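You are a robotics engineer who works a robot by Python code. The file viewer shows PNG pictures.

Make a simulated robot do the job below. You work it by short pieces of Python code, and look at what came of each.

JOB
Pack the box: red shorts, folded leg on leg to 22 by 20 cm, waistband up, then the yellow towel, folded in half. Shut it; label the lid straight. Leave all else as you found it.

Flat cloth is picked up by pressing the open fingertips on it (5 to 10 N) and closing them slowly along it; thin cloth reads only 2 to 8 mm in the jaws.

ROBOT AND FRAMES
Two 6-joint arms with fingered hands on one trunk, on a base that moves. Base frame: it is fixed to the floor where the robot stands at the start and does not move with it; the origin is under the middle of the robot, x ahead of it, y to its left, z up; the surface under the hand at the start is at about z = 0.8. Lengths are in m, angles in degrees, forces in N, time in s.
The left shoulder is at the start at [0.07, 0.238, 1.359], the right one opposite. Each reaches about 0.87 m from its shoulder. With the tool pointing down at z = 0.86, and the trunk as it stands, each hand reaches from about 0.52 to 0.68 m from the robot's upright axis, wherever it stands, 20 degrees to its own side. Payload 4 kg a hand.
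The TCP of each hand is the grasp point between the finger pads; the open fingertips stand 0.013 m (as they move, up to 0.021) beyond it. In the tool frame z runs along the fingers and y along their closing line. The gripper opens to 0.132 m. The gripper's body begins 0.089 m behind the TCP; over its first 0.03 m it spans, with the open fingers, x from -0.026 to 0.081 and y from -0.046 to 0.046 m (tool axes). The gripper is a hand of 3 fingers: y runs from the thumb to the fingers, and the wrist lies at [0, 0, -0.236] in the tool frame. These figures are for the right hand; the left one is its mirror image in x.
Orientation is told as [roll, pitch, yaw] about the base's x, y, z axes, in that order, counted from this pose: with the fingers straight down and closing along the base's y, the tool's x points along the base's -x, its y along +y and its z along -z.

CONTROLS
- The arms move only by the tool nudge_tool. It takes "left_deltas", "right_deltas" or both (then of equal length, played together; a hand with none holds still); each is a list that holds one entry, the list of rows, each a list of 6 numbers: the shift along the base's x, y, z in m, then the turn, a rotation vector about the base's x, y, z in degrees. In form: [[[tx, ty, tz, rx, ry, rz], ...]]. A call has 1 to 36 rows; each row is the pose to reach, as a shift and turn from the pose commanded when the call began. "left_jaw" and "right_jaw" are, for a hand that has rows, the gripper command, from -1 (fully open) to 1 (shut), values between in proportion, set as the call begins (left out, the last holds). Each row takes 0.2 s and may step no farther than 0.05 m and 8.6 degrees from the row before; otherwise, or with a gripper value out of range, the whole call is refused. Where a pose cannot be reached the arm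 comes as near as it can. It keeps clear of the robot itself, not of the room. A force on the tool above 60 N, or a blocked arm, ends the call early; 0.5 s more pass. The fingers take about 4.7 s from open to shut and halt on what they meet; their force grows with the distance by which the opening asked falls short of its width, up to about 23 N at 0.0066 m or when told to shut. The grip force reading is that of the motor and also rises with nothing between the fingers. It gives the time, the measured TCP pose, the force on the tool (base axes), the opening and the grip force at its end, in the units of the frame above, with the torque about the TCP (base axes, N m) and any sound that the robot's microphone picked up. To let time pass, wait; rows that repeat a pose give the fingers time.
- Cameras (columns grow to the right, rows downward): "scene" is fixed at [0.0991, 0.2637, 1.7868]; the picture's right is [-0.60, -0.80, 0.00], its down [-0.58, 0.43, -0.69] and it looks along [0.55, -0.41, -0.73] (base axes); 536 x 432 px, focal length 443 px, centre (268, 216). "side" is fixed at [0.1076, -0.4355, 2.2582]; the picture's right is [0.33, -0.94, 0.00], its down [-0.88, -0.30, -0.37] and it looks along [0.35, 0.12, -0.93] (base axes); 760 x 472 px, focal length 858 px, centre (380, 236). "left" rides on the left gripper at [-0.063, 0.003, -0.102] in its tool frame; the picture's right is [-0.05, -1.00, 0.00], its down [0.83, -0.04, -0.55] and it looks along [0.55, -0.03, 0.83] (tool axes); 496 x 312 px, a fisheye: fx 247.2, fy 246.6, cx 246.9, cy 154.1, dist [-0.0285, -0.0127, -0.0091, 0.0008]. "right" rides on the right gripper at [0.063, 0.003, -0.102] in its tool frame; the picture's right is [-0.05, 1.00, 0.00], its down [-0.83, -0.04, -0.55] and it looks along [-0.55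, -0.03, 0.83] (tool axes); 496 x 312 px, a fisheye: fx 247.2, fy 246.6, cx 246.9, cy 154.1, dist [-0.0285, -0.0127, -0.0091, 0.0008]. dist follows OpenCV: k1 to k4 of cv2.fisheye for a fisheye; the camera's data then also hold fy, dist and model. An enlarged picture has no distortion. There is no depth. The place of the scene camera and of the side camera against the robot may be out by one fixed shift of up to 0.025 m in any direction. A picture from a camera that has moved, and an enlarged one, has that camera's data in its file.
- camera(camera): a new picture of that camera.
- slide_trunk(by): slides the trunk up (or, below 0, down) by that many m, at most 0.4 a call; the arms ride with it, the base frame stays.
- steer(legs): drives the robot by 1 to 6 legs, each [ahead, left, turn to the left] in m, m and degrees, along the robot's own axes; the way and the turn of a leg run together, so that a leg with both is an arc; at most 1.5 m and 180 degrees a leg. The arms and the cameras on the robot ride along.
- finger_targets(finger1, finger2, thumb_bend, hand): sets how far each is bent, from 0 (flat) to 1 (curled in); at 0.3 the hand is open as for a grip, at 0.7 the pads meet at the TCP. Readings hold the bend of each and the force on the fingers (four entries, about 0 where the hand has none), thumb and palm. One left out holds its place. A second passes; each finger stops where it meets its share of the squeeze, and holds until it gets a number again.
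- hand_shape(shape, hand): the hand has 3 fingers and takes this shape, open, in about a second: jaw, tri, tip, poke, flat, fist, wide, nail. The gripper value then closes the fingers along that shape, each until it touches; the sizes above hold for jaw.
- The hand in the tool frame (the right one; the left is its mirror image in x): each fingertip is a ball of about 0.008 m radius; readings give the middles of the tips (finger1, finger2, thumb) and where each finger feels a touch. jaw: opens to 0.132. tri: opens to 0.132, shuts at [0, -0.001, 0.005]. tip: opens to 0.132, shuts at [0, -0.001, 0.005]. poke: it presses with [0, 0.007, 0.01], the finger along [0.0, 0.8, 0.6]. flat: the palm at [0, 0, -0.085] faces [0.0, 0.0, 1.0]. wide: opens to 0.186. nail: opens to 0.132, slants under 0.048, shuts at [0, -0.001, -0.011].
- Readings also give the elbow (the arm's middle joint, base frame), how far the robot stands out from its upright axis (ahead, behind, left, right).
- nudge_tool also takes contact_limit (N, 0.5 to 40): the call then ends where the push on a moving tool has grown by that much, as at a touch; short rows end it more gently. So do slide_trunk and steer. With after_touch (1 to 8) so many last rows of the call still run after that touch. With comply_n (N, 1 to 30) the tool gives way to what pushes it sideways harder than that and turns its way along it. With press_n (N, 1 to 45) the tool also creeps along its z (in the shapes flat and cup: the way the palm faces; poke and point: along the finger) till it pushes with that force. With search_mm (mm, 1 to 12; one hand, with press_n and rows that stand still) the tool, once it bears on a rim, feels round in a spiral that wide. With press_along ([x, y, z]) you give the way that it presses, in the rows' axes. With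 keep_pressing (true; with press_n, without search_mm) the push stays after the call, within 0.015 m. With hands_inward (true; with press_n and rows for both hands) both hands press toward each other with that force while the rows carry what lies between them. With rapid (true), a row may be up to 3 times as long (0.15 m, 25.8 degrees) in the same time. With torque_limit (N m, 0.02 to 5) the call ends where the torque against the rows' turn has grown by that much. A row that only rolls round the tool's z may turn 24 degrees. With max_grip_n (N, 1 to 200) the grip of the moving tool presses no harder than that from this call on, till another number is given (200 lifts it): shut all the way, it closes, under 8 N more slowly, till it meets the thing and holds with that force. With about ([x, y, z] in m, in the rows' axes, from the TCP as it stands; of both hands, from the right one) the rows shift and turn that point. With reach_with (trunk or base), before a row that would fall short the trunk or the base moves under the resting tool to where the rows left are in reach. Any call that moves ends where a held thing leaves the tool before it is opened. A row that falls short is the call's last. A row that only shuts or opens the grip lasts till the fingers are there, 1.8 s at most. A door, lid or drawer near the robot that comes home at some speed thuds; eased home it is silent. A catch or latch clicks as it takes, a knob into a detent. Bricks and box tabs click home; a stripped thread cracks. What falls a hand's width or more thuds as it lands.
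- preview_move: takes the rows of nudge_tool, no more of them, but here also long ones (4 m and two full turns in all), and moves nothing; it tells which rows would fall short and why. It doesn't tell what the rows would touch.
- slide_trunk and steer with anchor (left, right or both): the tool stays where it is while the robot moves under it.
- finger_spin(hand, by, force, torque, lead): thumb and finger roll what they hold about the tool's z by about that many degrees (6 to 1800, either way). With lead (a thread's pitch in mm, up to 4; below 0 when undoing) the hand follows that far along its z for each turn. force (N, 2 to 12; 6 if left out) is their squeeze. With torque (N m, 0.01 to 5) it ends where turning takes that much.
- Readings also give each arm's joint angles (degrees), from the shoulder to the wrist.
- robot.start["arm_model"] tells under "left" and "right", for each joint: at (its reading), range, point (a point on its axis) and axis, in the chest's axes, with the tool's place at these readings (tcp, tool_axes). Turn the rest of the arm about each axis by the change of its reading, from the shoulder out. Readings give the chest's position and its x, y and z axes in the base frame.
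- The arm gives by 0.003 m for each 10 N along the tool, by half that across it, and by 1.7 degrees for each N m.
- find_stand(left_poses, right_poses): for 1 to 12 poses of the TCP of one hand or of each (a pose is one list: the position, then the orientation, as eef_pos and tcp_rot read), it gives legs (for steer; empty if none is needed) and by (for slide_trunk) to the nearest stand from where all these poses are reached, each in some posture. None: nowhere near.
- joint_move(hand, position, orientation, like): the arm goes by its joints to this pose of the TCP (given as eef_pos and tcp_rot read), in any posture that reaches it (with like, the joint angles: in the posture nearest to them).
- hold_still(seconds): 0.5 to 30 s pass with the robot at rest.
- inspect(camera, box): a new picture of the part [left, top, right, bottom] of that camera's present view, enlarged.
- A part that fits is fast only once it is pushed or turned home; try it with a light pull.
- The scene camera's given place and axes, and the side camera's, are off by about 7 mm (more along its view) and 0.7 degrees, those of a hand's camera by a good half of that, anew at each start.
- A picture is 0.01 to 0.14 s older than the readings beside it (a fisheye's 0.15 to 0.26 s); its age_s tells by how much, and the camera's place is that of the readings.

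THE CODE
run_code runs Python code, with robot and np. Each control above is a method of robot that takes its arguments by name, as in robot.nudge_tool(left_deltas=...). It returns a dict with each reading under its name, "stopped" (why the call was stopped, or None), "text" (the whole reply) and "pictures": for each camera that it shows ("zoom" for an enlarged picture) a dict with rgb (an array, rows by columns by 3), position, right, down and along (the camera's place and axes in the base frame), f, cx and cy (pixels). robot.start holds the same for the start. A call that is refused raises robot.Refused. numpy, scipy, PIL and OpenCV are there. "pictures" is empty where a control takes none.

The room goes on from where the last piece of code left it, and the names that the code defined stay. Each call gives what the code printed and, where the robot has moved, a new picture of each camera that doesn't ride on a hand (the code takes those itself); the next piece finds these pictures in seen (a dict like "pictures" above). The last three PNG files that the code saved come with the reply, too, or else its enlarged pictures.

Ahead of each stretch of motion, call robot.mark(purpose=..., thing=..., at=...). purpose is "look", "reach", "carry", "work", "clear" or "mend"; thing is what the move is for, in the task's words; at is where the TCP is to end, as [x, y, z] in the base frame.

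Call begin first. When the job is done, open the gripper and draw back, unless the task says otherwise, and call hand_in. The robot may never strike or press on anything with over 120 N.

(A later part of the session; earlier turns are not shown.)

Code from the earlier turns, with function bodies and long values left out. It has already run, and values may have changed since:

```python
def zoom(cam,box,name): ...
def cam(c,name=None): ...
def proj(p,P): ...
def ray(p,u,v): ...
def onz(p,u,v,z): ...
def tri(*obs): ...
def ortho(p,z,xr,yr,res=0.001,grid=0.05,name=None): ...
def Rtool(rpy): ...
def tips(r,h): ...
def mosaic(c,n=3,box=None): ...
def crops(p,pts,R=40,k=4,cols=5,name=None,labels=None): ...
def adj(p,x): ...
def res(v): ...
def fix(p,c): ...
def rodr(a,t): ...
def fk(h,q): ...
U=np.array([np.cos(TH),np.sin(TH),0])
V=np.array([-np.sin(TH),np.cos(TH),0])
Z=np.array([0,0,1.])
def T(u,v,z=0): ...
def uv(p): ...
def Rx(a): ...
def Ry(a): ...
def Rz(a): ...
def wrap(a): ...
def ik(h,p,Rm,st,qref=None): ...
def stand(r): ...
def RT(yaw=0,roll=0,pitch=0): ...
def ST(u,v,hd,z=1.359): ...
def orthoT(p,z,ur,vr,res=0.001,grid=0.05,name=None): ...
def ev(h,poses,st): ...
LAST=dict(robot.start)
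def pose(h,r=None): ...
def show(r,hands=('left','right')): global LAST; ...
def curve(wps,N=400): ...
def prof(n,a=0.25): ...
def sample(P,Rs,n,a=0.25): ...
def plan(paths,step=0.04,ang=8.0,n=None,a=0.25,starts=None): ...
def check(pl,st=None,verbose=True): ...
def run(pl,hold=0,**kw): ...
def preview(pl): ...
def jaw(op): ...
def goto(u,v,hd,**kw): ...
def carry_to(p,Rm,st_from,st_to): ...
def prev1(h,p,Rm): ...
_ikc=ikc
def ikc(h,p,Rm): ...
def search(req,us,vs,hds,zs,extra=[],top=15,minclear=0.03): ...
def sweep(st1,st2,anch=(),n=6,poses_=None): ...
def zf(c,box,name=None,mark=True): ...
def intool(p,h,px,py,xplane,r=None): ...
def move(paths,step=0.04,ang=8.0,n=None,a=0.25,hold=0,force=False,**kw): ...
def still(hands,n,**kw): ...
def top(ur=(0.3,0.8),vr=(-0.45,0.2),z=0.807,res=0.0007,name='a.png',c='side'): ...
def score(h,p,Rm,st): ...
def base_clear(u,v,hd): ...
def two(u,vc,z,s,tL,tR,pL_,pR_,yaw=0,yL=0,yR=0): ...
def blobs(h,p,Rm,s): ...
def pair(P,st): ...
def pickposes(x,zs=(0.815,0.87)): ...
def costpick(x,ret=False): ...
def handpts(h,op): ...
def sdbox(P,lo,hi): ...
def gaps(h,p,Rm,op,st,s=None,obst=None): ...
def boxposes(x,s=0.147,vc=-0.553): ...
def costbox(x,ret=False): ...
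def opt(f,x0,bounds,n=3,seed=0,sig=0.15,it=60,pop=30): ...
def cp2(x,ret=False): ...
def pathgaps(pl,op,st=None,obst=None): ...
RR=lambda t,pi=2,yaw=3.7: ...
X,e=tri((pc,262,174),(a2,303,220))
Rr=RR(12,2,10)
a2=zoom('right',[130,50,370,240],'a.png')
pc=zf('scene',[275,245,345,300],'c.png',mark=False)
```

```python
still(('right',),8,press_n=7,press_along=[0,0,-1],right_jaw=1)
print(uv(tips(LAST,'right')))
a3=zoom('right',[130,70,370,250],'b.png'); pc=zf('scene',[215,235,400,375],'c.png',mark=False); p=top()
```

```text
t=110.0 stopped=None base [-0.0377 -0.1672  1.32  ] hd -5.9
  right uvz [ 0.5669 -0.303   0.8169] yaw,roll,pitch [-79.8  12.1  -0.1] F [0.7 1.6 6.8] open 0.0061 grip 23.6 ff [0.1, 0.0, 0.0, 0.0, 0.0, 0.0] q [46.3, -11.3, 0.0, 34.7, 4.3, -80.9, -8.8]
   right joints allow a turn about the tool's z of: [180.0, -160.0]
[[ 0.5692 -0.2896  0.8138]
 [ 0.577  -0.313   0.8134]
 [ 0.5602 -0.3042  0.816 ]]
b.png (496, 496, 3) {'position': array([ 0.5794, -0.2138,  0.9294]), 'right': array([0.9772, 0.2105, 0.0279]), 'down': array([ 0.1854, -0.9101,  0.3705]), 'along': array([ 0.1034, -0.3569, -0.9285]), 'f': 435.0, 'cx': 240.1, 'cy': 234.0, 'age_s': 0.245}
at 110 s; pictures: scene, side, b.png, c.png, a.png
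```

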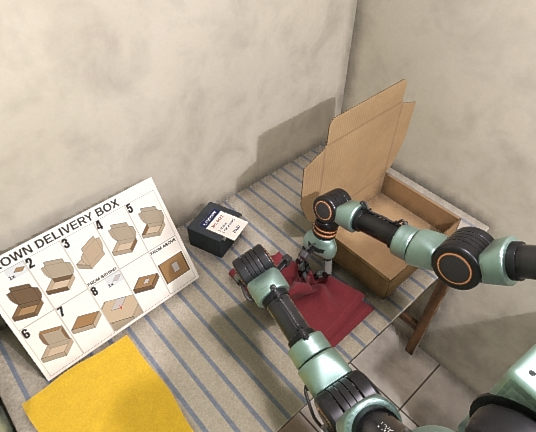

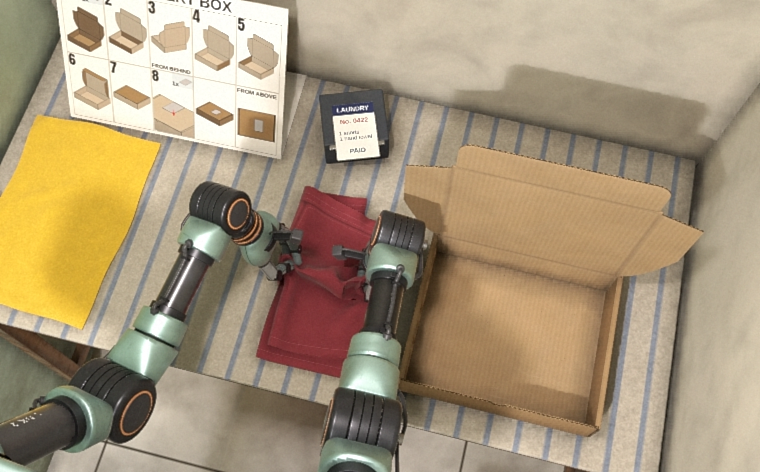

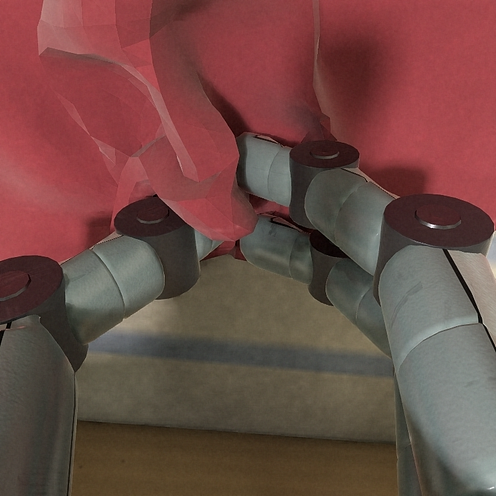

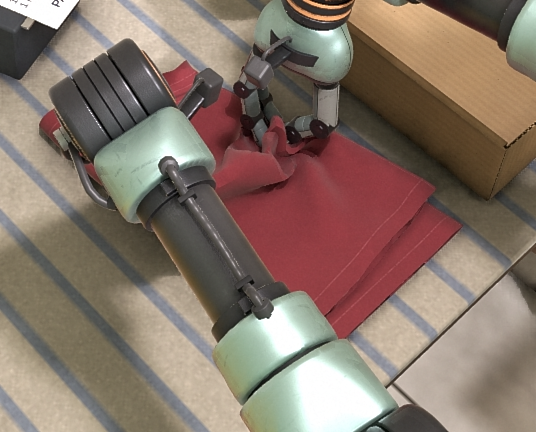

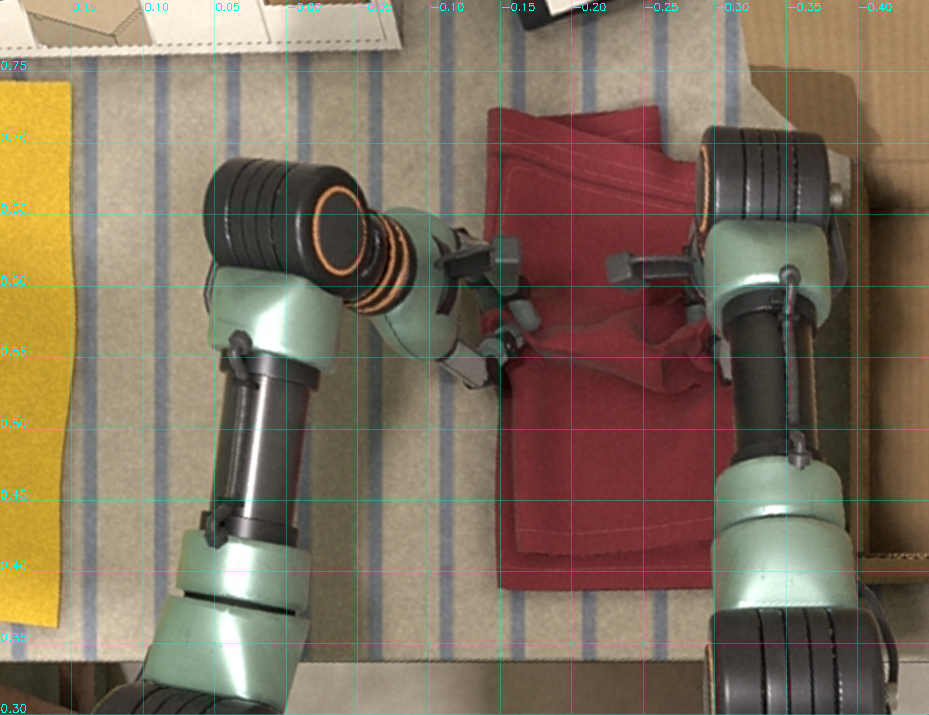

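```python
robot.mark(purpose='carry',thing='red shorts, into the box',at=T(0.485,-0.553,0.86).round(3).tolist())
move({'right':[(pose('right')[0]+Z*0.046,pose('right')[1])]},step=0.012,force=True)
a3=zoom('right',[110,70,390,270],'b.png'); pc=zf('scene',[215,235,400,375],'c.png',mark=False); p=top()
```

```text
plan right rows 6 margin 8 maxdq 3 v range -0.37 -0.35 bad [] qend [ 44. -12.  47.   4. -91.  -8.] elbow [ 0.25 -0.37  1.12]
t=111.7 stopped=None base [-0.0369 -0.1677  1.3201] hd -5.9
  right uvz [ 0.5643 -0.3042  0.8593] yaw,roll,pitch [-79.7  11.9   0.2] F [-0.1  0.3 -0.5] open 0.0 grip 23.1 ff [0.1, 0.1, 0.0, 0.0, 0.0, 0.1] q [43.2, -12.2, 0.0, 47.9, 3.0, -91.3, -7.9]
   right joints allow a turn about the tool's z of: [180.0, -160.0]
b.png (496, 496, 3) {'position': array([ 0.5776, -0.2149,  0.9716]), 'right': array([0.9773, 0.2107, 0.023 ]), 'down': array([ 0.1871, -0.9085,  0.3735]), 'along': array([ 0.0997, -0.3608, -0.9273]), 'f': 344.1, 'cx': 240.4, 'cy': 215.3, 'age_s': 0.215}
at 112 s; pictures: scene, side, b.png, c.png, a.png
```

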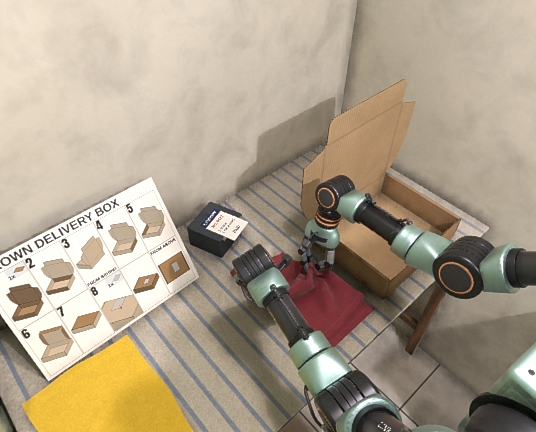

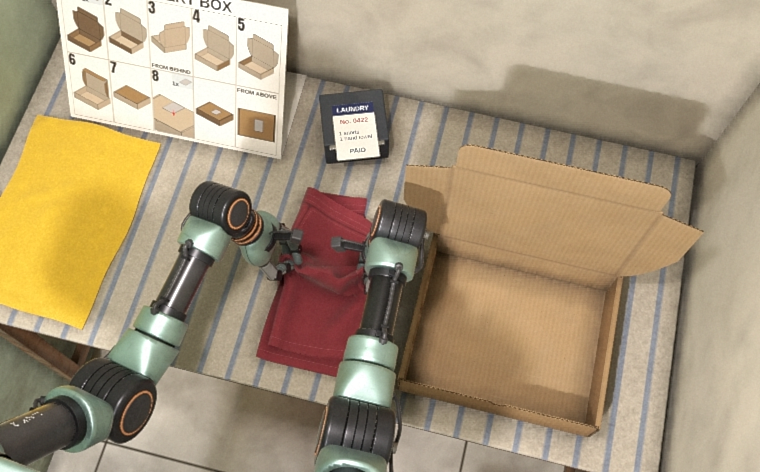

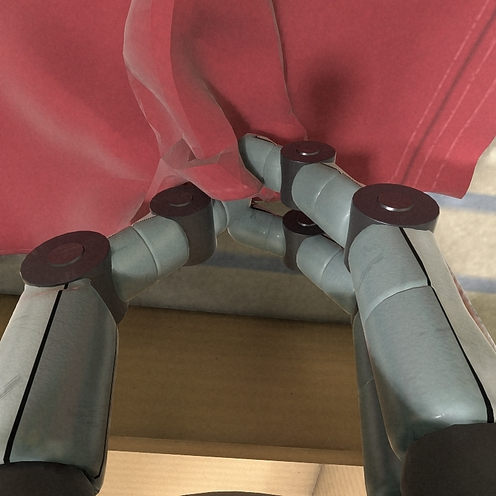

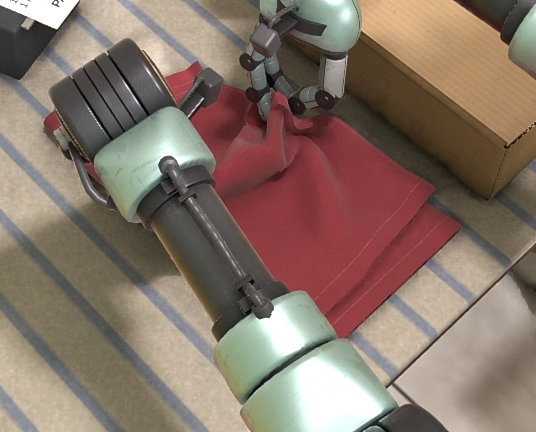

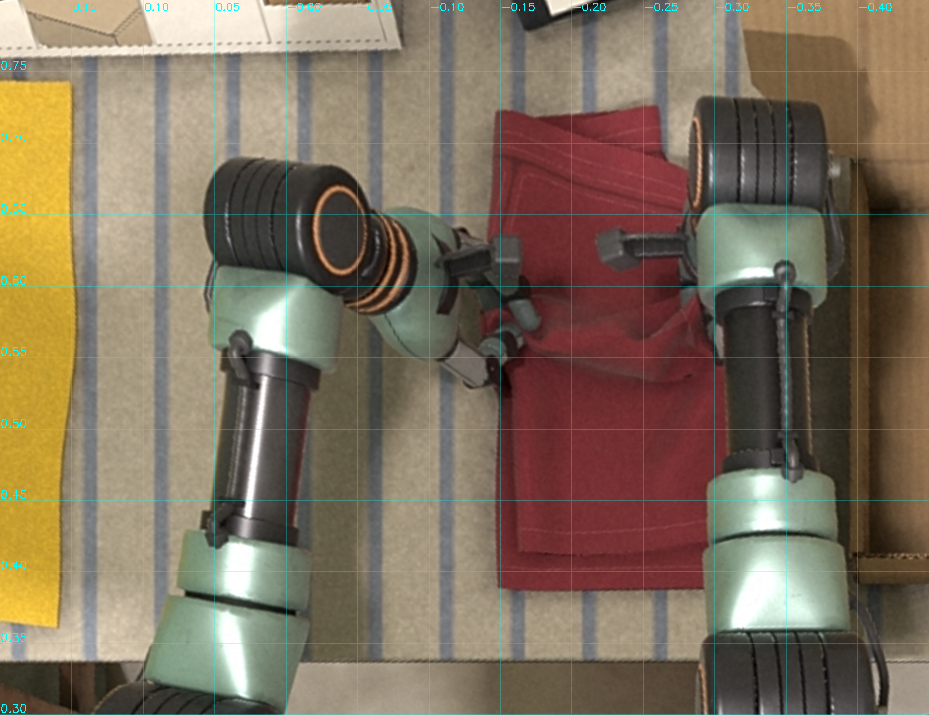

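```python
robot.mark(purpose='mend',thing='red shorts, both side edges at the middle line',at=T(0.565,-0.305,0.825).round(3).tolist())
move({'right':[(T(0.564,-0.32,0.842),Rr)]},step=0.012,force=True)
still(('right',),4,right_jaw=jaw(0.025))
Rsc=RT(8,25)
pl_=plan({'right':[(T(0.562,-0.335,0.872),RT(-68,16)),(T(0.555,-0.345,0.89),RT(-30,24)),(T(0.558,-0.34,0.885),Rsc)]},step=0.03); check(pl_); pathgaps(pl_,0.05)
run(pl_,right_jaw=jaw(0.05))
a3=cam('right','b.png'); ps=zf('side',[320,230,420,330],'a.png',mark=False); pc=zf('scene',[275,245,345,300],'c.png',mark=False)
```

```text
plan right rows 2 margin 10 maxdq 2 v range -0.38 -0.36 bad [] qend [ 44. -10.  44.   5. -88.  -9.] elbow [ 0.25 -0.38  1.11]
t=113.2 stopped=None base [-0.0369 -0.1677  1.3201] hd -5.9
  right uvz [ 0.565  -0.3206  0.8416] yaw,roll,pitch [-79.8  12.3  -0.1] F [-0.3  1.3  0.1] open 0.0 grip 23.6 ff [0.0, 0.1, 0.0, 0.0, 0.1, 0.1] q [43.4, -10.1, 0.0, 44.8, 5.0, -88.3, -9.5]
   right joints allow a turn about the tool's z of: [180.0, -160.0]
t=114.8 stopped=None base [-0.0369 -0.1678  1.3201] hd -5.9
  right uvz [ 0.5648 -0.3208  0.8415] yaw,roll,pitch [-79.8  12.3  -0.1] F [-0.4  0.4  0.1] open 0.0251 grip 0.1 ff [0.0, 0.0, 0.0, 0.0, 0.0, 0.0] q [43.4, -10.1, 0.0, 44.8, 5.0, -88.3, -9.5]
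   right joints allow a turn about the tool's z of: [180.0, -160.0]
 plan right rows 15 margin 12 maxdq 8 v range -0.44 -0.37 bad [] qend [  42.   -3.   53.   23.  -96. -100.] elbow [ 0.24 -0.42  1.1 ]
  gaps right {'lw': -0.003, 'lid': 0.032, 'flaps': 0.014, 'table': 0.03}
t=118.3 stopped=None base [-0.0369 -0.1681  1.3201] hd -5.9
  right uvz [ 0.558  -0.3405  0.8857] yaw,roll,pitch [ 8.  25.   0.1] F [-0.3  0.5  0.1] open 0.0494 grip 0.0 ff [0.0, 0.1, 0.0, 0.0, 0.0, 0.1] q [41.5, -3.2, 0.0, 54.2, 22.7, -96.8, -99.4]
   right joints allow a turn about the tool's z of: [270.0, -70.0]
at 118 s; pictures: scene, side, b.png, a.png, c.png
```

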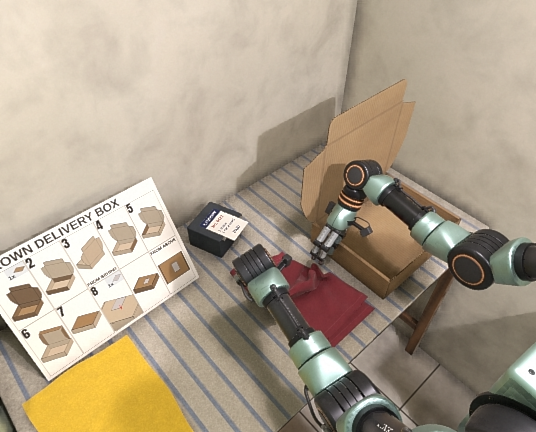

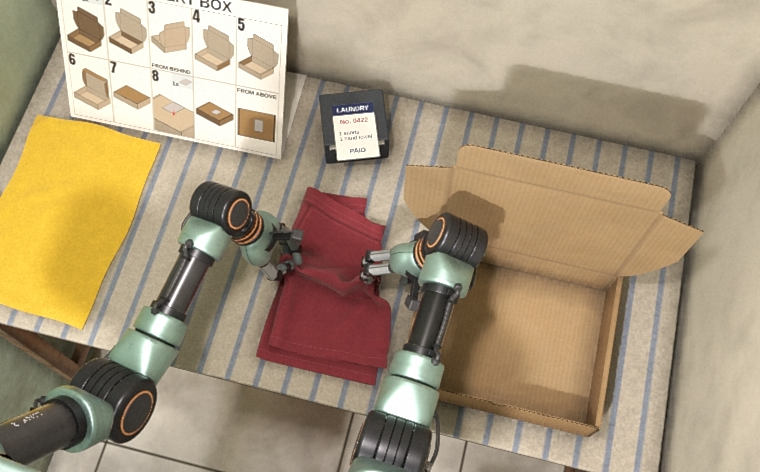

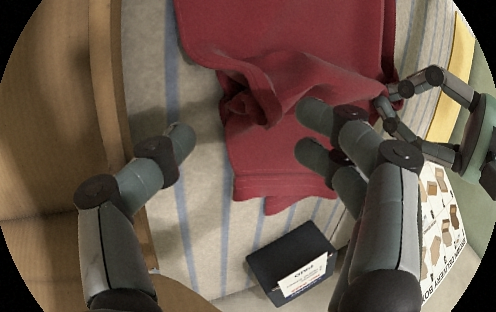

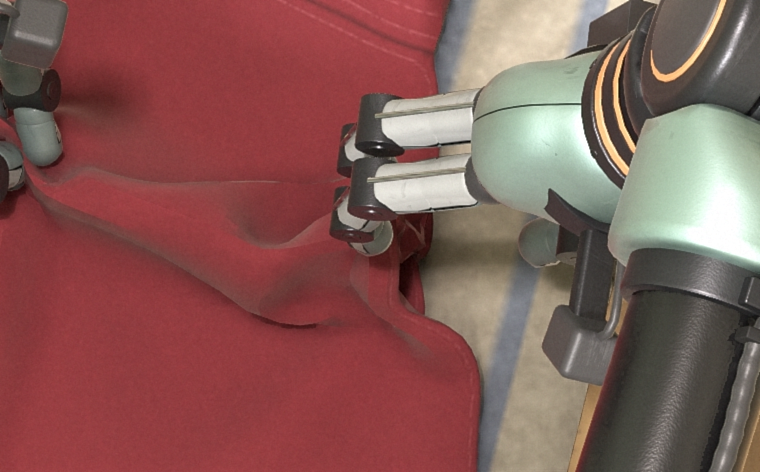

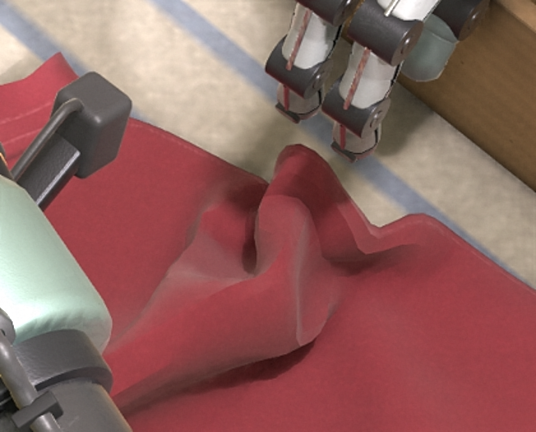

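```python
a3=zoom('right',[190,45,300,155],'b.png'); ps=zf('side',[362,262,398,304],'a.png',mark=False)
```

```text
b.png (496, 496, 3) {'position': array([ 0.5274, -0.3443,  0.9755]), 'right': array([-0.1662,  0.8919,  0.4205]), 'down': array([ 0.8405, -0.0949,  0.5335]), 'along': array([ 0.5157,  0.4421, -0.7339]), 'f': 1008.1, 'cx': 256.8, 'cy': 491.9, 'age_s': 0.235}
at 118 s; pictures: b.png, a.png
```

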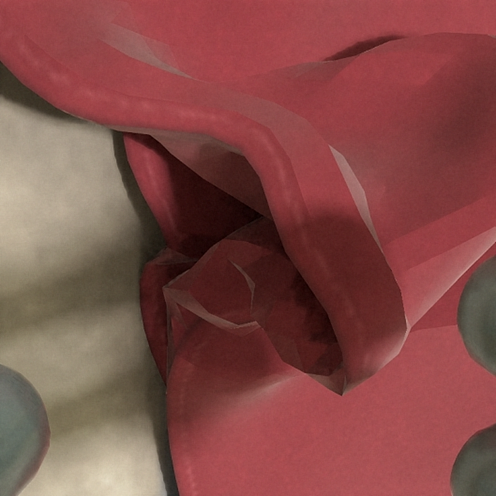

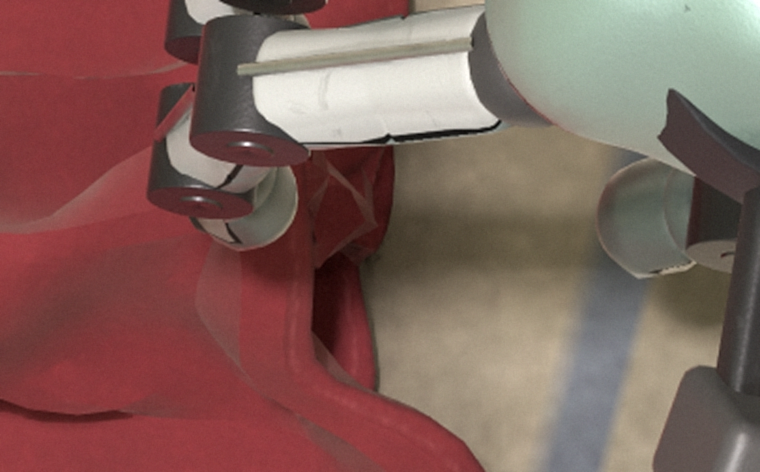

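```python
p=top()
Rd=RT(0,22)
def tcp_for(h,pt,Rm,off): return pt-Rm@np.array(off)
th=[0,-0.054,0.004]
A_=tcp_for('right',T(0.404,-0.336,0.826),Rd,th)
pl_=plan({'right':[(T(0.47,-0.305,0.895),Rd),(A_+Z*0.02+U*0.004,Rd),(A_,Rd)]},step=0.03); check(pl_); pathgaps(pl_,0.09)
pl2=plan({'right':[(A_-Z*0.014+U*0.055,Rd)]},starts={'right':(A_-Z*0.014,Rd)}); check(pl2); pathgaps(pl2,0.09)
```

```text
plan right rows 10 margin -9 maxdq 9 v range -0.44 -0.34 bad [5, 6, 7, 8, 9] qend [   9.  -14.   96.    9. -106.  -91.] elbow [ 0.09 -0.34  1.02]
  gaps right {'front': 0.017, 'lw': -0.012, 'lid': 0.039, 'flaps': 0.036, 'table': 0.017}
 plan right rows 2 margin -5 maxdq 33 v range -0.38 -0.35 bad [0, 1] qend [  19.  -12.   80.   11. -100.  -90.] elbow [ 0.14 -0.36  1.03]
  gaps right {'front': 0.032, 'lw': 0.016, 'table': 0.003}
at 118 s; pictures: a.png
```

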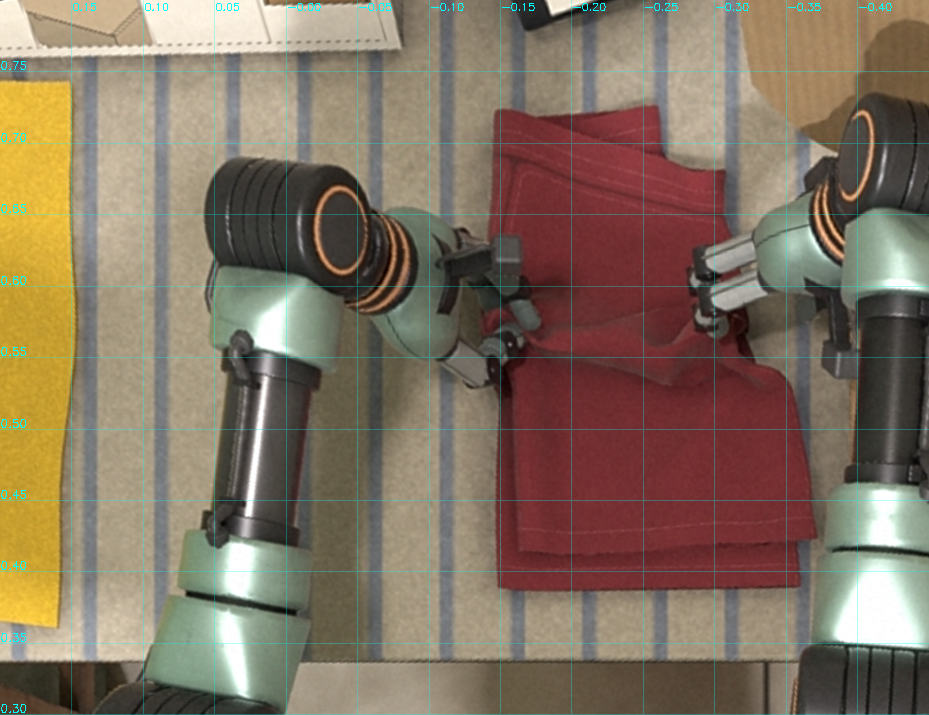

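```python
Rd=RT(0,22,12); op=0.07; th=[0,-0.0455,0.004]
A_=tcp_for('right',T(0.403,-0.338,0.826),Rd,th)
pl_=plan({'right':[(T(0.50,-0.31,0.895),RT(3,24,4)),(A_+Z*0.025+U*0.006,Rd),(A_,Rd)]},step=0.03); ok=check(pl_); pathgaps(pl_,0.06)
pl2=plan({'right':[(A_-Z*0.014+U*0.045,Rd)]},starts={'right':(A_-Z*0.014,Rd)},step=0.01); check(pl2); pathgaps(pl2,op)
t=robot.preview_move(right_deltas=[pl_['right'][2].round(5).tolist()])['text']; print(t[:200])
if 'fall short' not in t:
    run(pl_,right_jaw=jaw(op))
    still(('right',),6,press_n=3,press_along=[0,0,-1])
    print(uv(tips(LAST,'right')))
    a3=cam('right','b.png'); pc=zf('scene',[260,245,400,365],'c.png',mark=False)
```

```text
plan right rows 10 margin -1 maxdq 6 v range -0.44 -0.36 bad [6, 7, 8] qend [  18.  -11.   83.   13. -113.  -85.] elbow [ 0.14 -0.37  1.03]
  gaps right {'front': 0.015, 'lw': -0.002, 'lid': 0.038, 'flaps': 0.035, 'table': 0.02}
 plan right rows 7 margin 1 maxdq 26 v range -0.39 -0.37 bad [] qend [  27.   -9.   67.   14. -106.  -86.] elbow [ 0.18 -0.38  1.05]
  gaps right {'front': 0.015, 'lw': 0.009, 'table': 0.004}
right hand would fall short: row 7, 8, 9, 10 (row 7: joint 5 at its end (1 is at the shoulder); short by 0.01 m and 1.0 degrees; the last pose is in reach with the trunk moved by 0.1 m; with reach_wit
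at 118 s; pictures: scene, side
```

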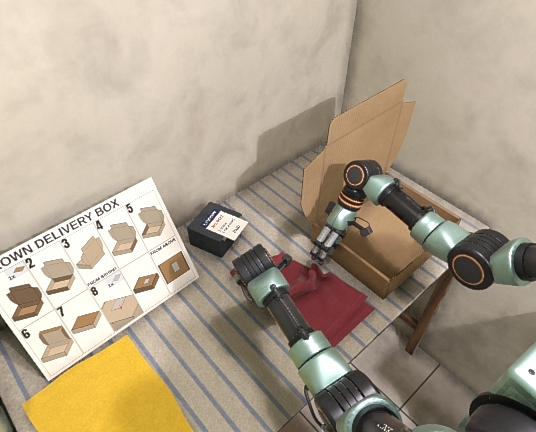

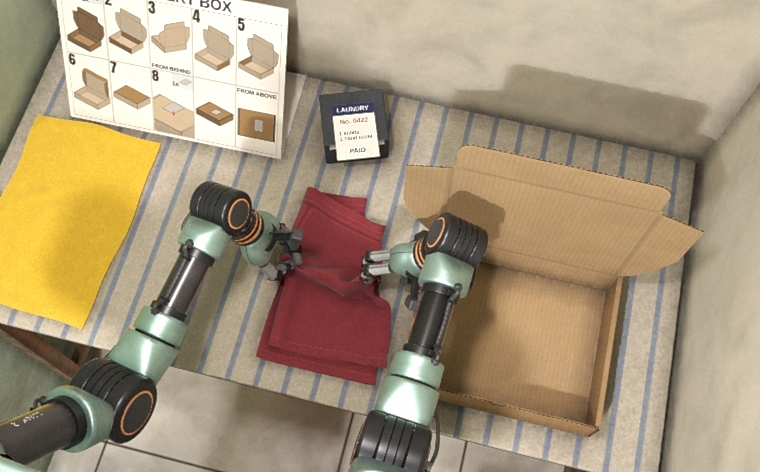

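```python
Rd=RT(0,23,5); op=0.05; th=[0,-0.034,0.004]
A_=tcp_for('right',T(0.403,-0.334,0.824),Rd,th)
pl_=plan({'right':[(T(0.50,-0.315,0.885),RT(3,24,2)),(A_+Z*0.022+U*0.008,Rd),(A_,Rd)]},step=0.03); ok=check(pl_); pathgaps(pl_,op)
pl2=plan({'right':[(A_-Z*0.012+U*0.045,Rd)]},starts={'right':(A_-Z*0.012,Rd)},step=0.01); check(pl2); pathgaps(pl2,op)
t=robot.preview_move(right_deltas=[pl_['right'][2].round(5).tolist()])['text']; print(t[:200])
if 'fall short' not in t:
    run(pl_)
    still(('right',),6,press_n=3,press_along=[0,0,-1])
    print(uv(tips(LAST,'right')))
    a3=cam('right','b.png'); pc=zf('scene',[260,245,400,365],'c.png',mark=False)
```

```text
plan right rows 9 margin 0 maxdq 8 v range -0.44 -0.37 bad [] qend [  13.   -9.   90.   14. -108.  -88.] elbow [ 0.11 -0.37  1.02]
  gaps right {'front': 0.007, 'lw': 0.002, 'lid': 0.039, 'flaps': 0.036, 'table': 0.015}
 plan right rows 7 margin 2 maxdq 33 v range -0.40 -0.37 bad [] qend [  21.   -8.   76.   15. -103.  -89.] elbow [ 0.15 -0.38  1.04]
  gaps right {'front': 0.008, 'lw': 0.005, 'table': 0.003}
right hand would fall short: row 7, 8, 9 (row 7: the arm would meet the robot's body; short by 0.02 m and 1.0 degrees; the last pose is in reach with the trunk moved by 0.05 m; with reach_with the rob
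at 118 s; pictures: scene, side
```

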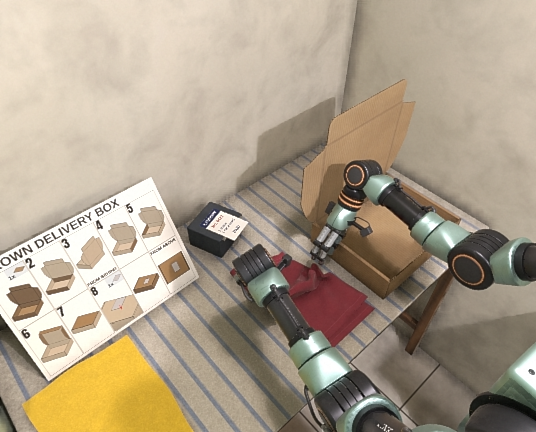

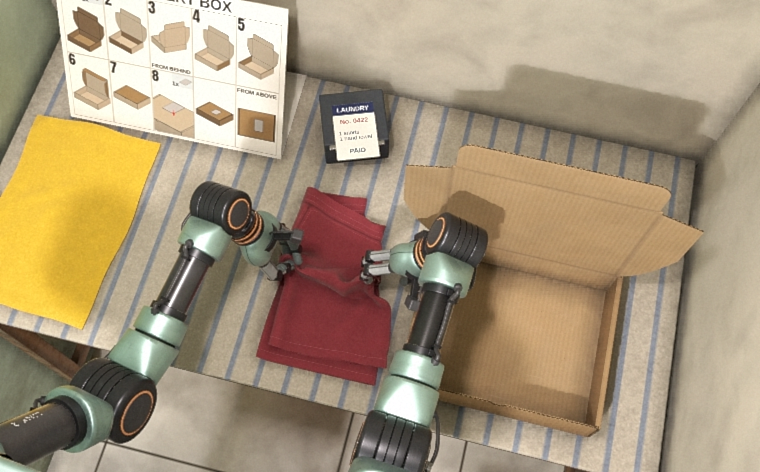

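```python
stn=stand(LAST)
def cpush(x,ret=False):
    Rm=RT(*x[:3]); sc=[]
    for du in(0,0.045):
        P=tcp_for('right',T(0.403+du,-0.338,0.812),Rm,th)
        g=gaps('right',P,Rm,0.05,stn); sc+=[score('right',P,Rm,stn),min(g['lw'],g['front'])*1000]
    f=min((Rm@np.array([sx,0.033,0.006]))[2] for sx in(-0.012,0.012))-(Rm@np.array(th))[2]
    sc.append((f-0.012)*1000); sc=np.array(sc)
    if ret: return sc.round(1)
    return np.sqrt((np.maximum(0,7-sc)**2).sum())+0.02*abs(x[0])+0.02*abs(x[2])
y,x=opt(cpush,[-25,28,3],[(-70,50),(15,45),(-20,20)],it=25,pop=20); print(x,cpush(x,True))
Rd=RT(*x)
A_=tcp_for('right',T(0.403,-0.338,0.824),Rd,th)
pl_=plan({'right':[(T(0.50,-0.32,0.89),RT(x[0]/2,(x[1]+25)/2,x[2]/2)),(A_+Z*0.022+U*0.008,Rd),(A_,Rd)]},step=0.03); ok=check(pl_); pathgaps(pl_,op)
t=robot.preview_move(right_deltas=[pl_['right'][2].round(5).tolist()])['text']; print(t[:200])
```

```text
[-45.3953  24.6162  -5.8058] [7.8 8.5 9.3 7.1 7.8]
 plan right rows 11 margin 7 maxdq 8 v range -0.44 -0.38 bad [] qend [ 10.  -6.  94.  19. -99. -47.] elbow [ 0.09 -0.39  1.01]
  gaps right {'front': 0.009, 'lw': -0.0, 'lid': 0.037, 'flaps': 0.034, 'table': 0.015}
every row is in reach
right fingertips at the last pose, as now bent (base frame): [[0.462, -0.247, 0.85], [0.481, -0.261, 0.844], [0.43, -0.301, 0.824]]
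at 118 s; pictures: scene, side
```

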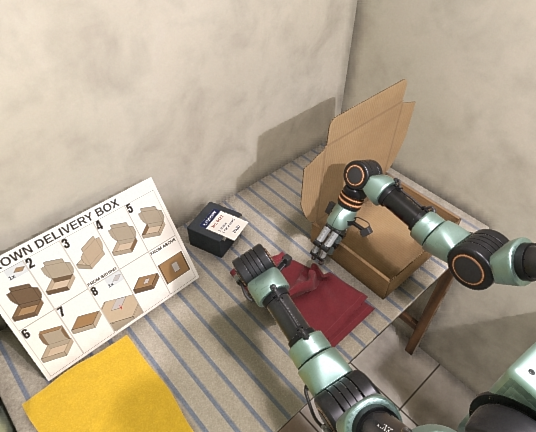

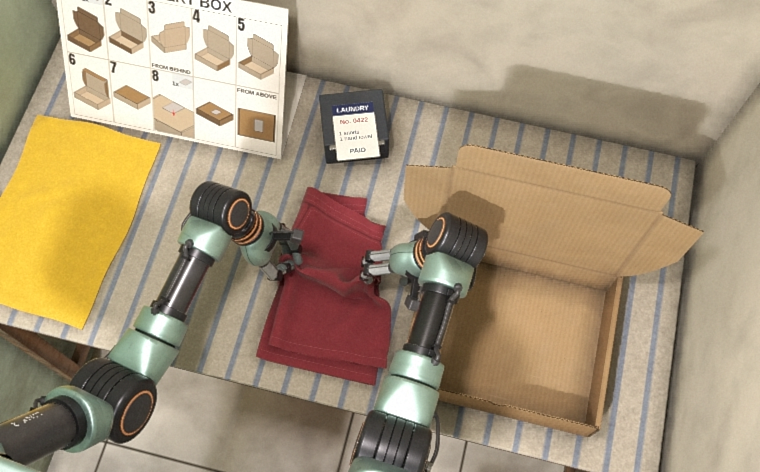

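```python
pl_=plan({'right':[(T(0.50,-0.312,0.893),RT(x[0]/2,(x[1]+25)/2,x[2]/2)),(A_+Z*0.022+U*0.008+V*0.004,Rd),(A_,Rd)]},step=0.03); ok=check(pl_); pathgaps(pl_,op)
run(pl_)
still(('right',),7,press_n=3,press_along=[0,0,-1])
print(uv(tips(LAST,'right')))
pl_=plan({'right':[(pose('right')[0]+U*0.04+V*0.003,Rd)]},step=0.008); run(pl_,press_n=3,press_along=[0,0,-1])
print(uv(tips(LAST,'right')))
a3=cam('right','b.png'); pc=zf('scene',[260,245,400,365],'c.png',mark=False); a=zoom('right',[100,60,400,300],'a.png')
```

```text
plan right rows 11 margin 5 maxdq 8 v range -0.44 -0.38 bad [] qend [ 10.  -6.  94.  19. -99. -47.] elbow [ 0.09 -0.39  1.01]
  gaps right {'front': 0.011, 'lw': 0.001, 'lid': 0.037, 'flaps': 0.034, 'table': 0.015}
t=120.8 stopped=None base [-0.0377 -0.168   1.32  ] hd -5.9
  right uvz [ 0.4248 -0.3175  0.8395] yaw,roll,pitch [-45.3  24.5  -5.7] F [-0.4  0.4  0.3] open 0.0494 grip 0.1 ff [0.0, 0.0, 0.0, 0.0, 0.1, 0.1] q [9.4, -6.6, 0.0, 94.0, 18.6, -99.5, -47.3]
   right joints allow a turn about the tool's z of: [220.0, -120.0]
t=122.5 stopped=None base [-0.0378 -0.1679  1.32  ] hd -5.9
  right uvz [ 0.4244 -0.3175  0.8316] yaw,roll,pitch [-45.3  24.4  -5.8] F [-0.3  0.3  0. ] open 0.0494 grip 0.0 ff [0.1, 0.0, 0.0, 0.0, 0.0, 0.0] q [9.2, -6.5, 0.0, 92.9, 18.6, -98.2, -47.8]
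   right joints allow a turn about the tool's z of: [220.0, -120.0]
[[ 0.4381 -0.2863  0.842 ]
 [ 0.4564 -0.3021  0.8366]
 [ 0.402  -0.337   0.8161]]
t=124.3 stopped=None base [-0.0382 -0.1677  1.32  ] hd -5.9
  right uvz [ 0.4643 -0.3148  0.8282] yaw,roll,pitch [-45.4  24.7  -5.6] F [-1.9  0.5  2.2] open 0.0503 grip 0.0 ff [0.0, 0.1, 0.0, 0.0, 0.0, 0.0] q [16.5, -6.5, 0.0, 82.5, 18.9, -95.1, -47.9]
   right joints allow a turn about the tool's z of: [220.0, -120.0]
[[ 0.4781 -0.2837  0.8387]
 [ 0.4963 -0.2994  0.8332]
 [ 0.4418 -0.3342  0.8127]]
a.png (496, 496, 3) {'position': array([ 0.4374, -0.2776,  0.9356]), 'right': array([0.6607, 0.6643, 0.3496]), 'down': array([ 0.5932, -0.7474,  0.2992]), 'along': array([ 0.46  ,  0.0097, -0.8878]), 'f': 288.1, 'cx': 240.2, 'cy': 195.1, 'age_s': 0.24}
at 124 s; pictures: scene, side, b.png, c.png, a.png
```

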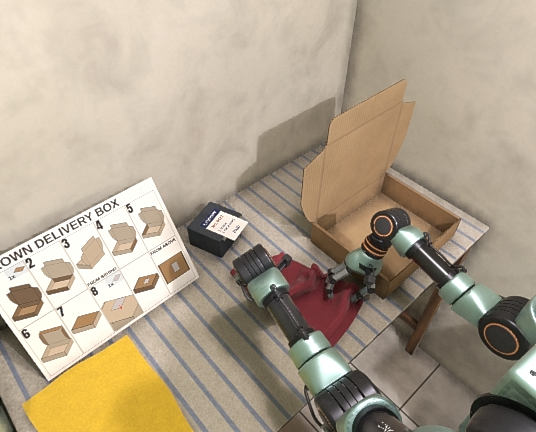

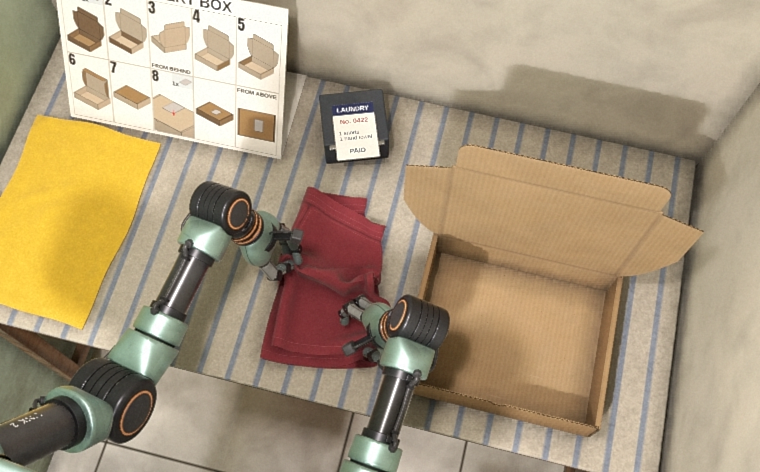

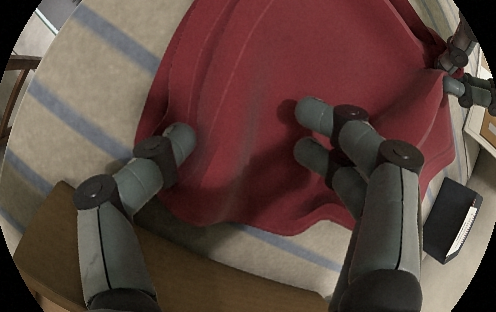

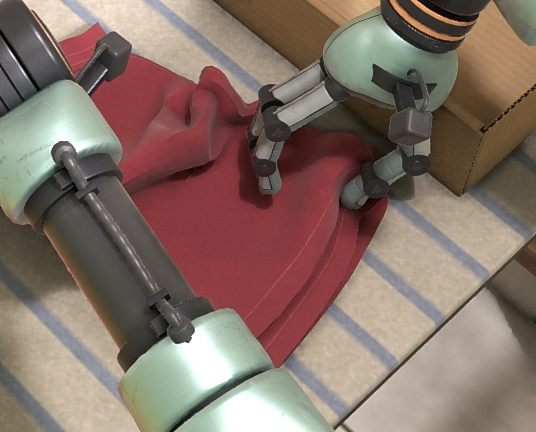

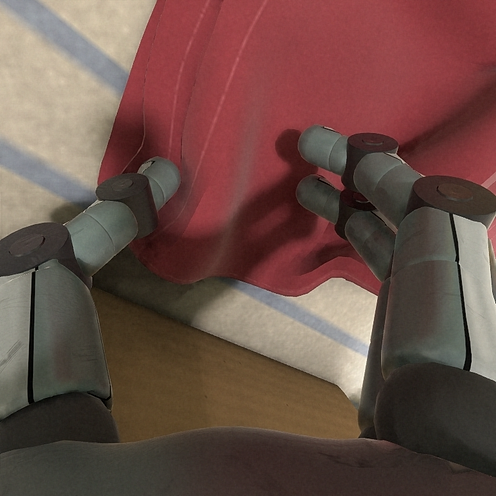

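```python
move({'right':[(pose('right')[0]+Z*0.05,Rd)]},step=0.02,force=True)
sb=LAST['robot x, y, heading']; b_=uv([sb[0],sb[1],0])
goto(b_[0]-0.01,b_[1]+0.065,sb[2]-5)
p=top(); pc=zf('scene',[200,235,400,385],'c.png',mark=False); a3=cam('right','b.png')
```

```text
plan right rows 4 margin 7 maxdq 3 v range -0.41 -0.39 bad [] qend [  18.   -7.   90.   19. -103.  -45.] elbow [ 0.13 -0.39  1.03]
t=125.7 stopped=None base [-0.0376 -0.168   1.32  ] hd -5.9
  right uvz [ 0.4647 -0.3146  0.8769] yaw,roll,pitch [-45.4  24.7  -5.9] F [-0.1  0.  -0.2] open 0.0503 grip 0.1 ff [0.2, 0.1, 0.0, 0.1, 0.1, 0.0] q [17.6, -7.2, 0.0, 89.9, 18.6, -102.9, -45.1]
   right joints allow a turn about the tool's z of: [210.0, -120.0]
t=127.3 stopped=None base [-0.0477 -0.1021  1.32  ] hd -5.9
  left uvz [ 0.543 -0.1    0.854] yaw,roll,pitch [-86.  -20.   -4.3] F [-0.3  0.2  0.3] open 0.0011 grip 23.2 ff [0.0, 0.1, 0.1, 0.0, 0.0, 0.1] q [28.9, -11.9, 0.0, 69.2, 8.3, -90.3, 15.0]
  right uvz [ 0.4546 -0.2487  0.8767] yaw,roll,pitch [-45.4  24.7  -5.9] F [-0.8  0.3  0. ] open 0.0503 grip 0.1 ff [0.0, 0.1, 0.0, 0.0, 0.0, 0.0] q [17.6, -7.2, 0.0, 89.8, 18.6, -102.8, -45.1]
at 127 s; pictures: scene, side, a.png, c.png, b.png
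```

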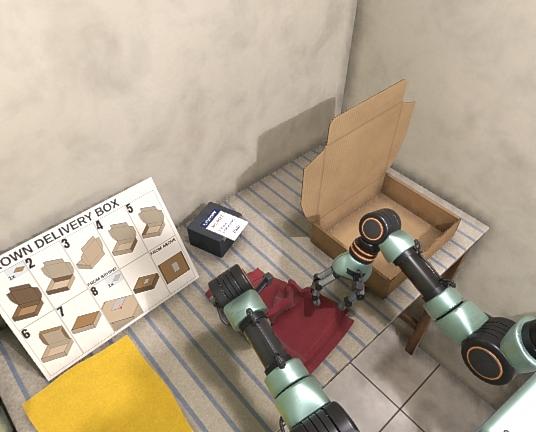

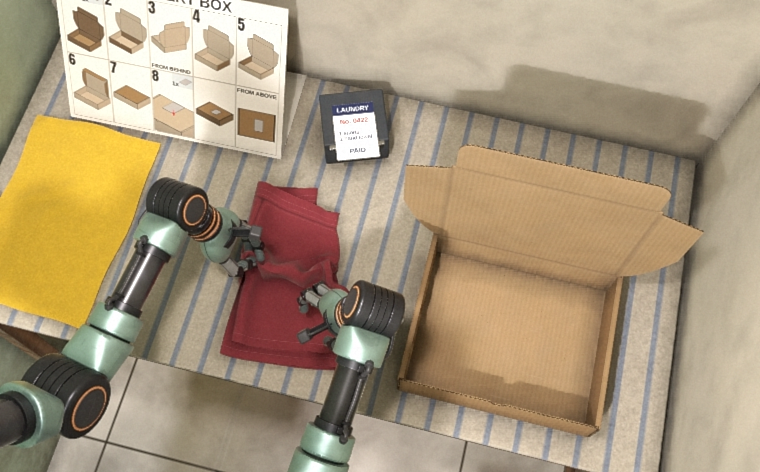

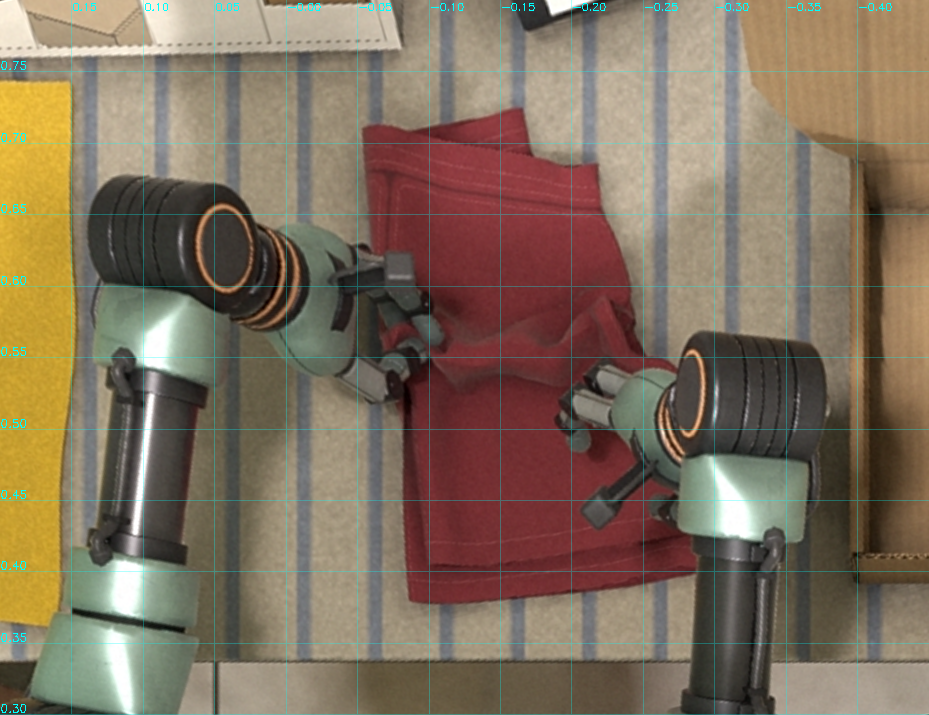

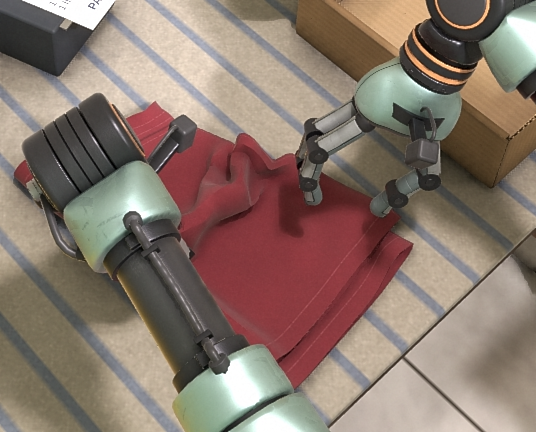

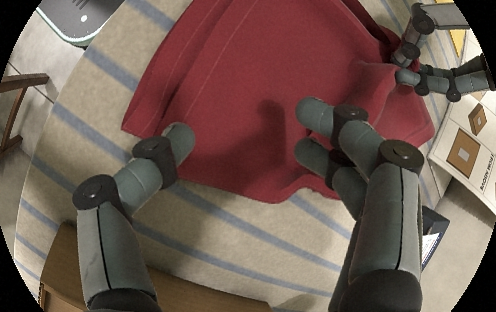

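```python
print('lower corner',uv(onz(pc,413,243,0.806)),'top corner',uv(onz(pc,401,213,0.815)))
robot.mark(purpose='reach',thing='red shorts, outer hem corners',at=T(0.48,-0.265,0.817).round(3).tolist())
Rh=RR(14,2.5,7)
C_=T(0.452,-0.264,0.827)
pl_=plan({'right':[(C_+Z*0.02,RR(16,3,14)),(C_,Rh)]},step=0.02); check(pl_)
t=robot.preview_move(right_deltas=[pl_['right'][2].round(5).tolist()])['text']; print(t[:200])
if 'fall short' not in t:
    run(pl_,right_jaw=jaw(0.06))
    still(('right',),5,press_n=7,press_along=[0,0,-1]); print(uv(tips(LAST,'right')))
    a3=cam('right','b.png')
```

```text
lower corner [ 0.4035 -0.2937  0.806 ] top corner [ 0.4295 -0.3045  0.815 ]
 plan right rows 7 margin 2 maxdq 7 v range -0.35 -0.30 bad [] qend [  19.  -10.   80.    5. -100.   -9.] elbow [ 0.13 -0.3   1.03]
right hand would fall short: row 7 (row 7: the arm would meet the robot's body; short by 0.005 m and 2.0 degrees; the last pose is in reach with the trunk moved by 0.05 m; with reach_with the robot lo
at 127 s; pictures: scene, side
```

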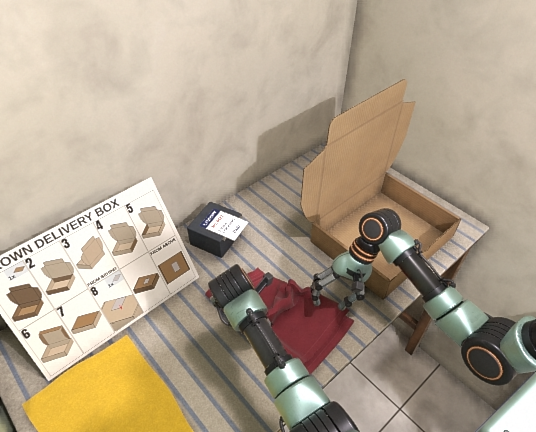

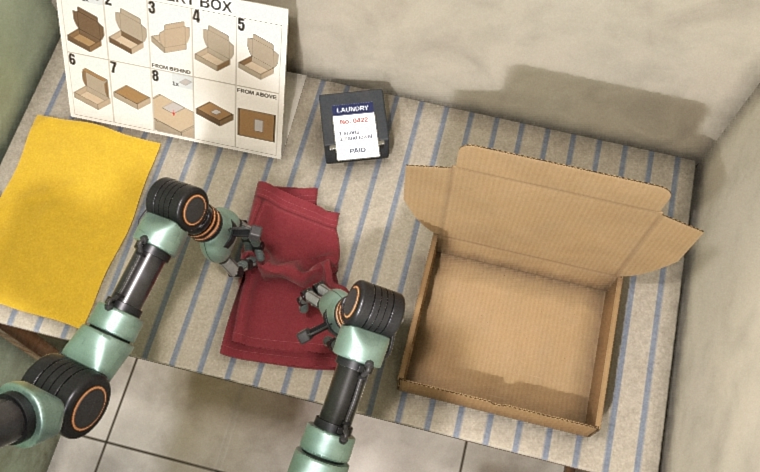

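```python
def ikc(h,p,Rm):
    out=[]
    for q,mg,e,w in _ikc(h,p,Rm):
        lim=-10-max(0,q[0]-15)*0.2+(1.6 if h=='right' and q[0]<32 else 0)
        out.append((q,min(mg,(q[1]-lim)*2),e,w))
    return out
def okp(pl):
    t=robot.preview_move(**{h+'_deltas':[v[2].round(5).tolist()] for h,v in pl.items()})['text']
    if 'fall short' in t: print('PREVIEW',t[:350]); return False
    return True
Rh=RR(18,2,7)
C_=T(0.453,-0.268,0.827)
pl_=plan({'right':[(C_+Z*0.02,RR(19,3,14)),(C_,Rh)]},step=0.02); check(pl_)
if okp(pl_):
    run(pl_,right_jaw=jaw(0.06))
    still(('right',),6,press_n=7,press_along=[0,0,-1]); print(uv(tips(LAST,'right')))
    a3=cam('right','b.png')
```

```text
plan right rows 7 margin 4 maxdq 7 v range -0.35 -0.32 bad [] qend [  21.   -7.   78.   12. -100.   -9.] elbow [ 0.14 -0.32  1.03]
t=129.2 stopped=None base [-0.0476 -0.1017  1.32  ] hd -5.9
  right uvz [ 0.453  -0.2676  0.8269] yaw,roll,pitch [-82.6  18.    0.6] F [-0.1  0.3  0. ] open 0.0597 grip 0.1 ff [0.1, 0.1, 0.0, 0.0, 0.0, 0.0] q [20.7, -7.4, 0.0, 78.2, 11.2, -100.4, -8.8]
   right joints allow a turn about the tool's z of: [180.0, -160.0]
t=130.8 stopped=None base [-0.0488 -0.1014  1.32  ] hd -5.9
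  right uvz [ 0.4538 -0.2676  0.8188] yaw,roll,pitch [-82.4  18.1  -0. ] F [-1.   0.8  6.3] open 0.0595 grip 0.0 ff [0.0, 0.1, 0.0, 0.0, 0.0, 0.0] q [20.5, -7.2, 0.0, 77.0, 11.4, -98.4, -9.6]
   right joints allow a turn about the tool's z of: [180.0, -160.0]
[[ 0.4886 -0.2501  0.8192]
 [ 0.492  -0.2725  0.8116]
 [ 0.4145 -0.2717  0.8125]]
at 131 s; pictures: scene, side, b.png
```

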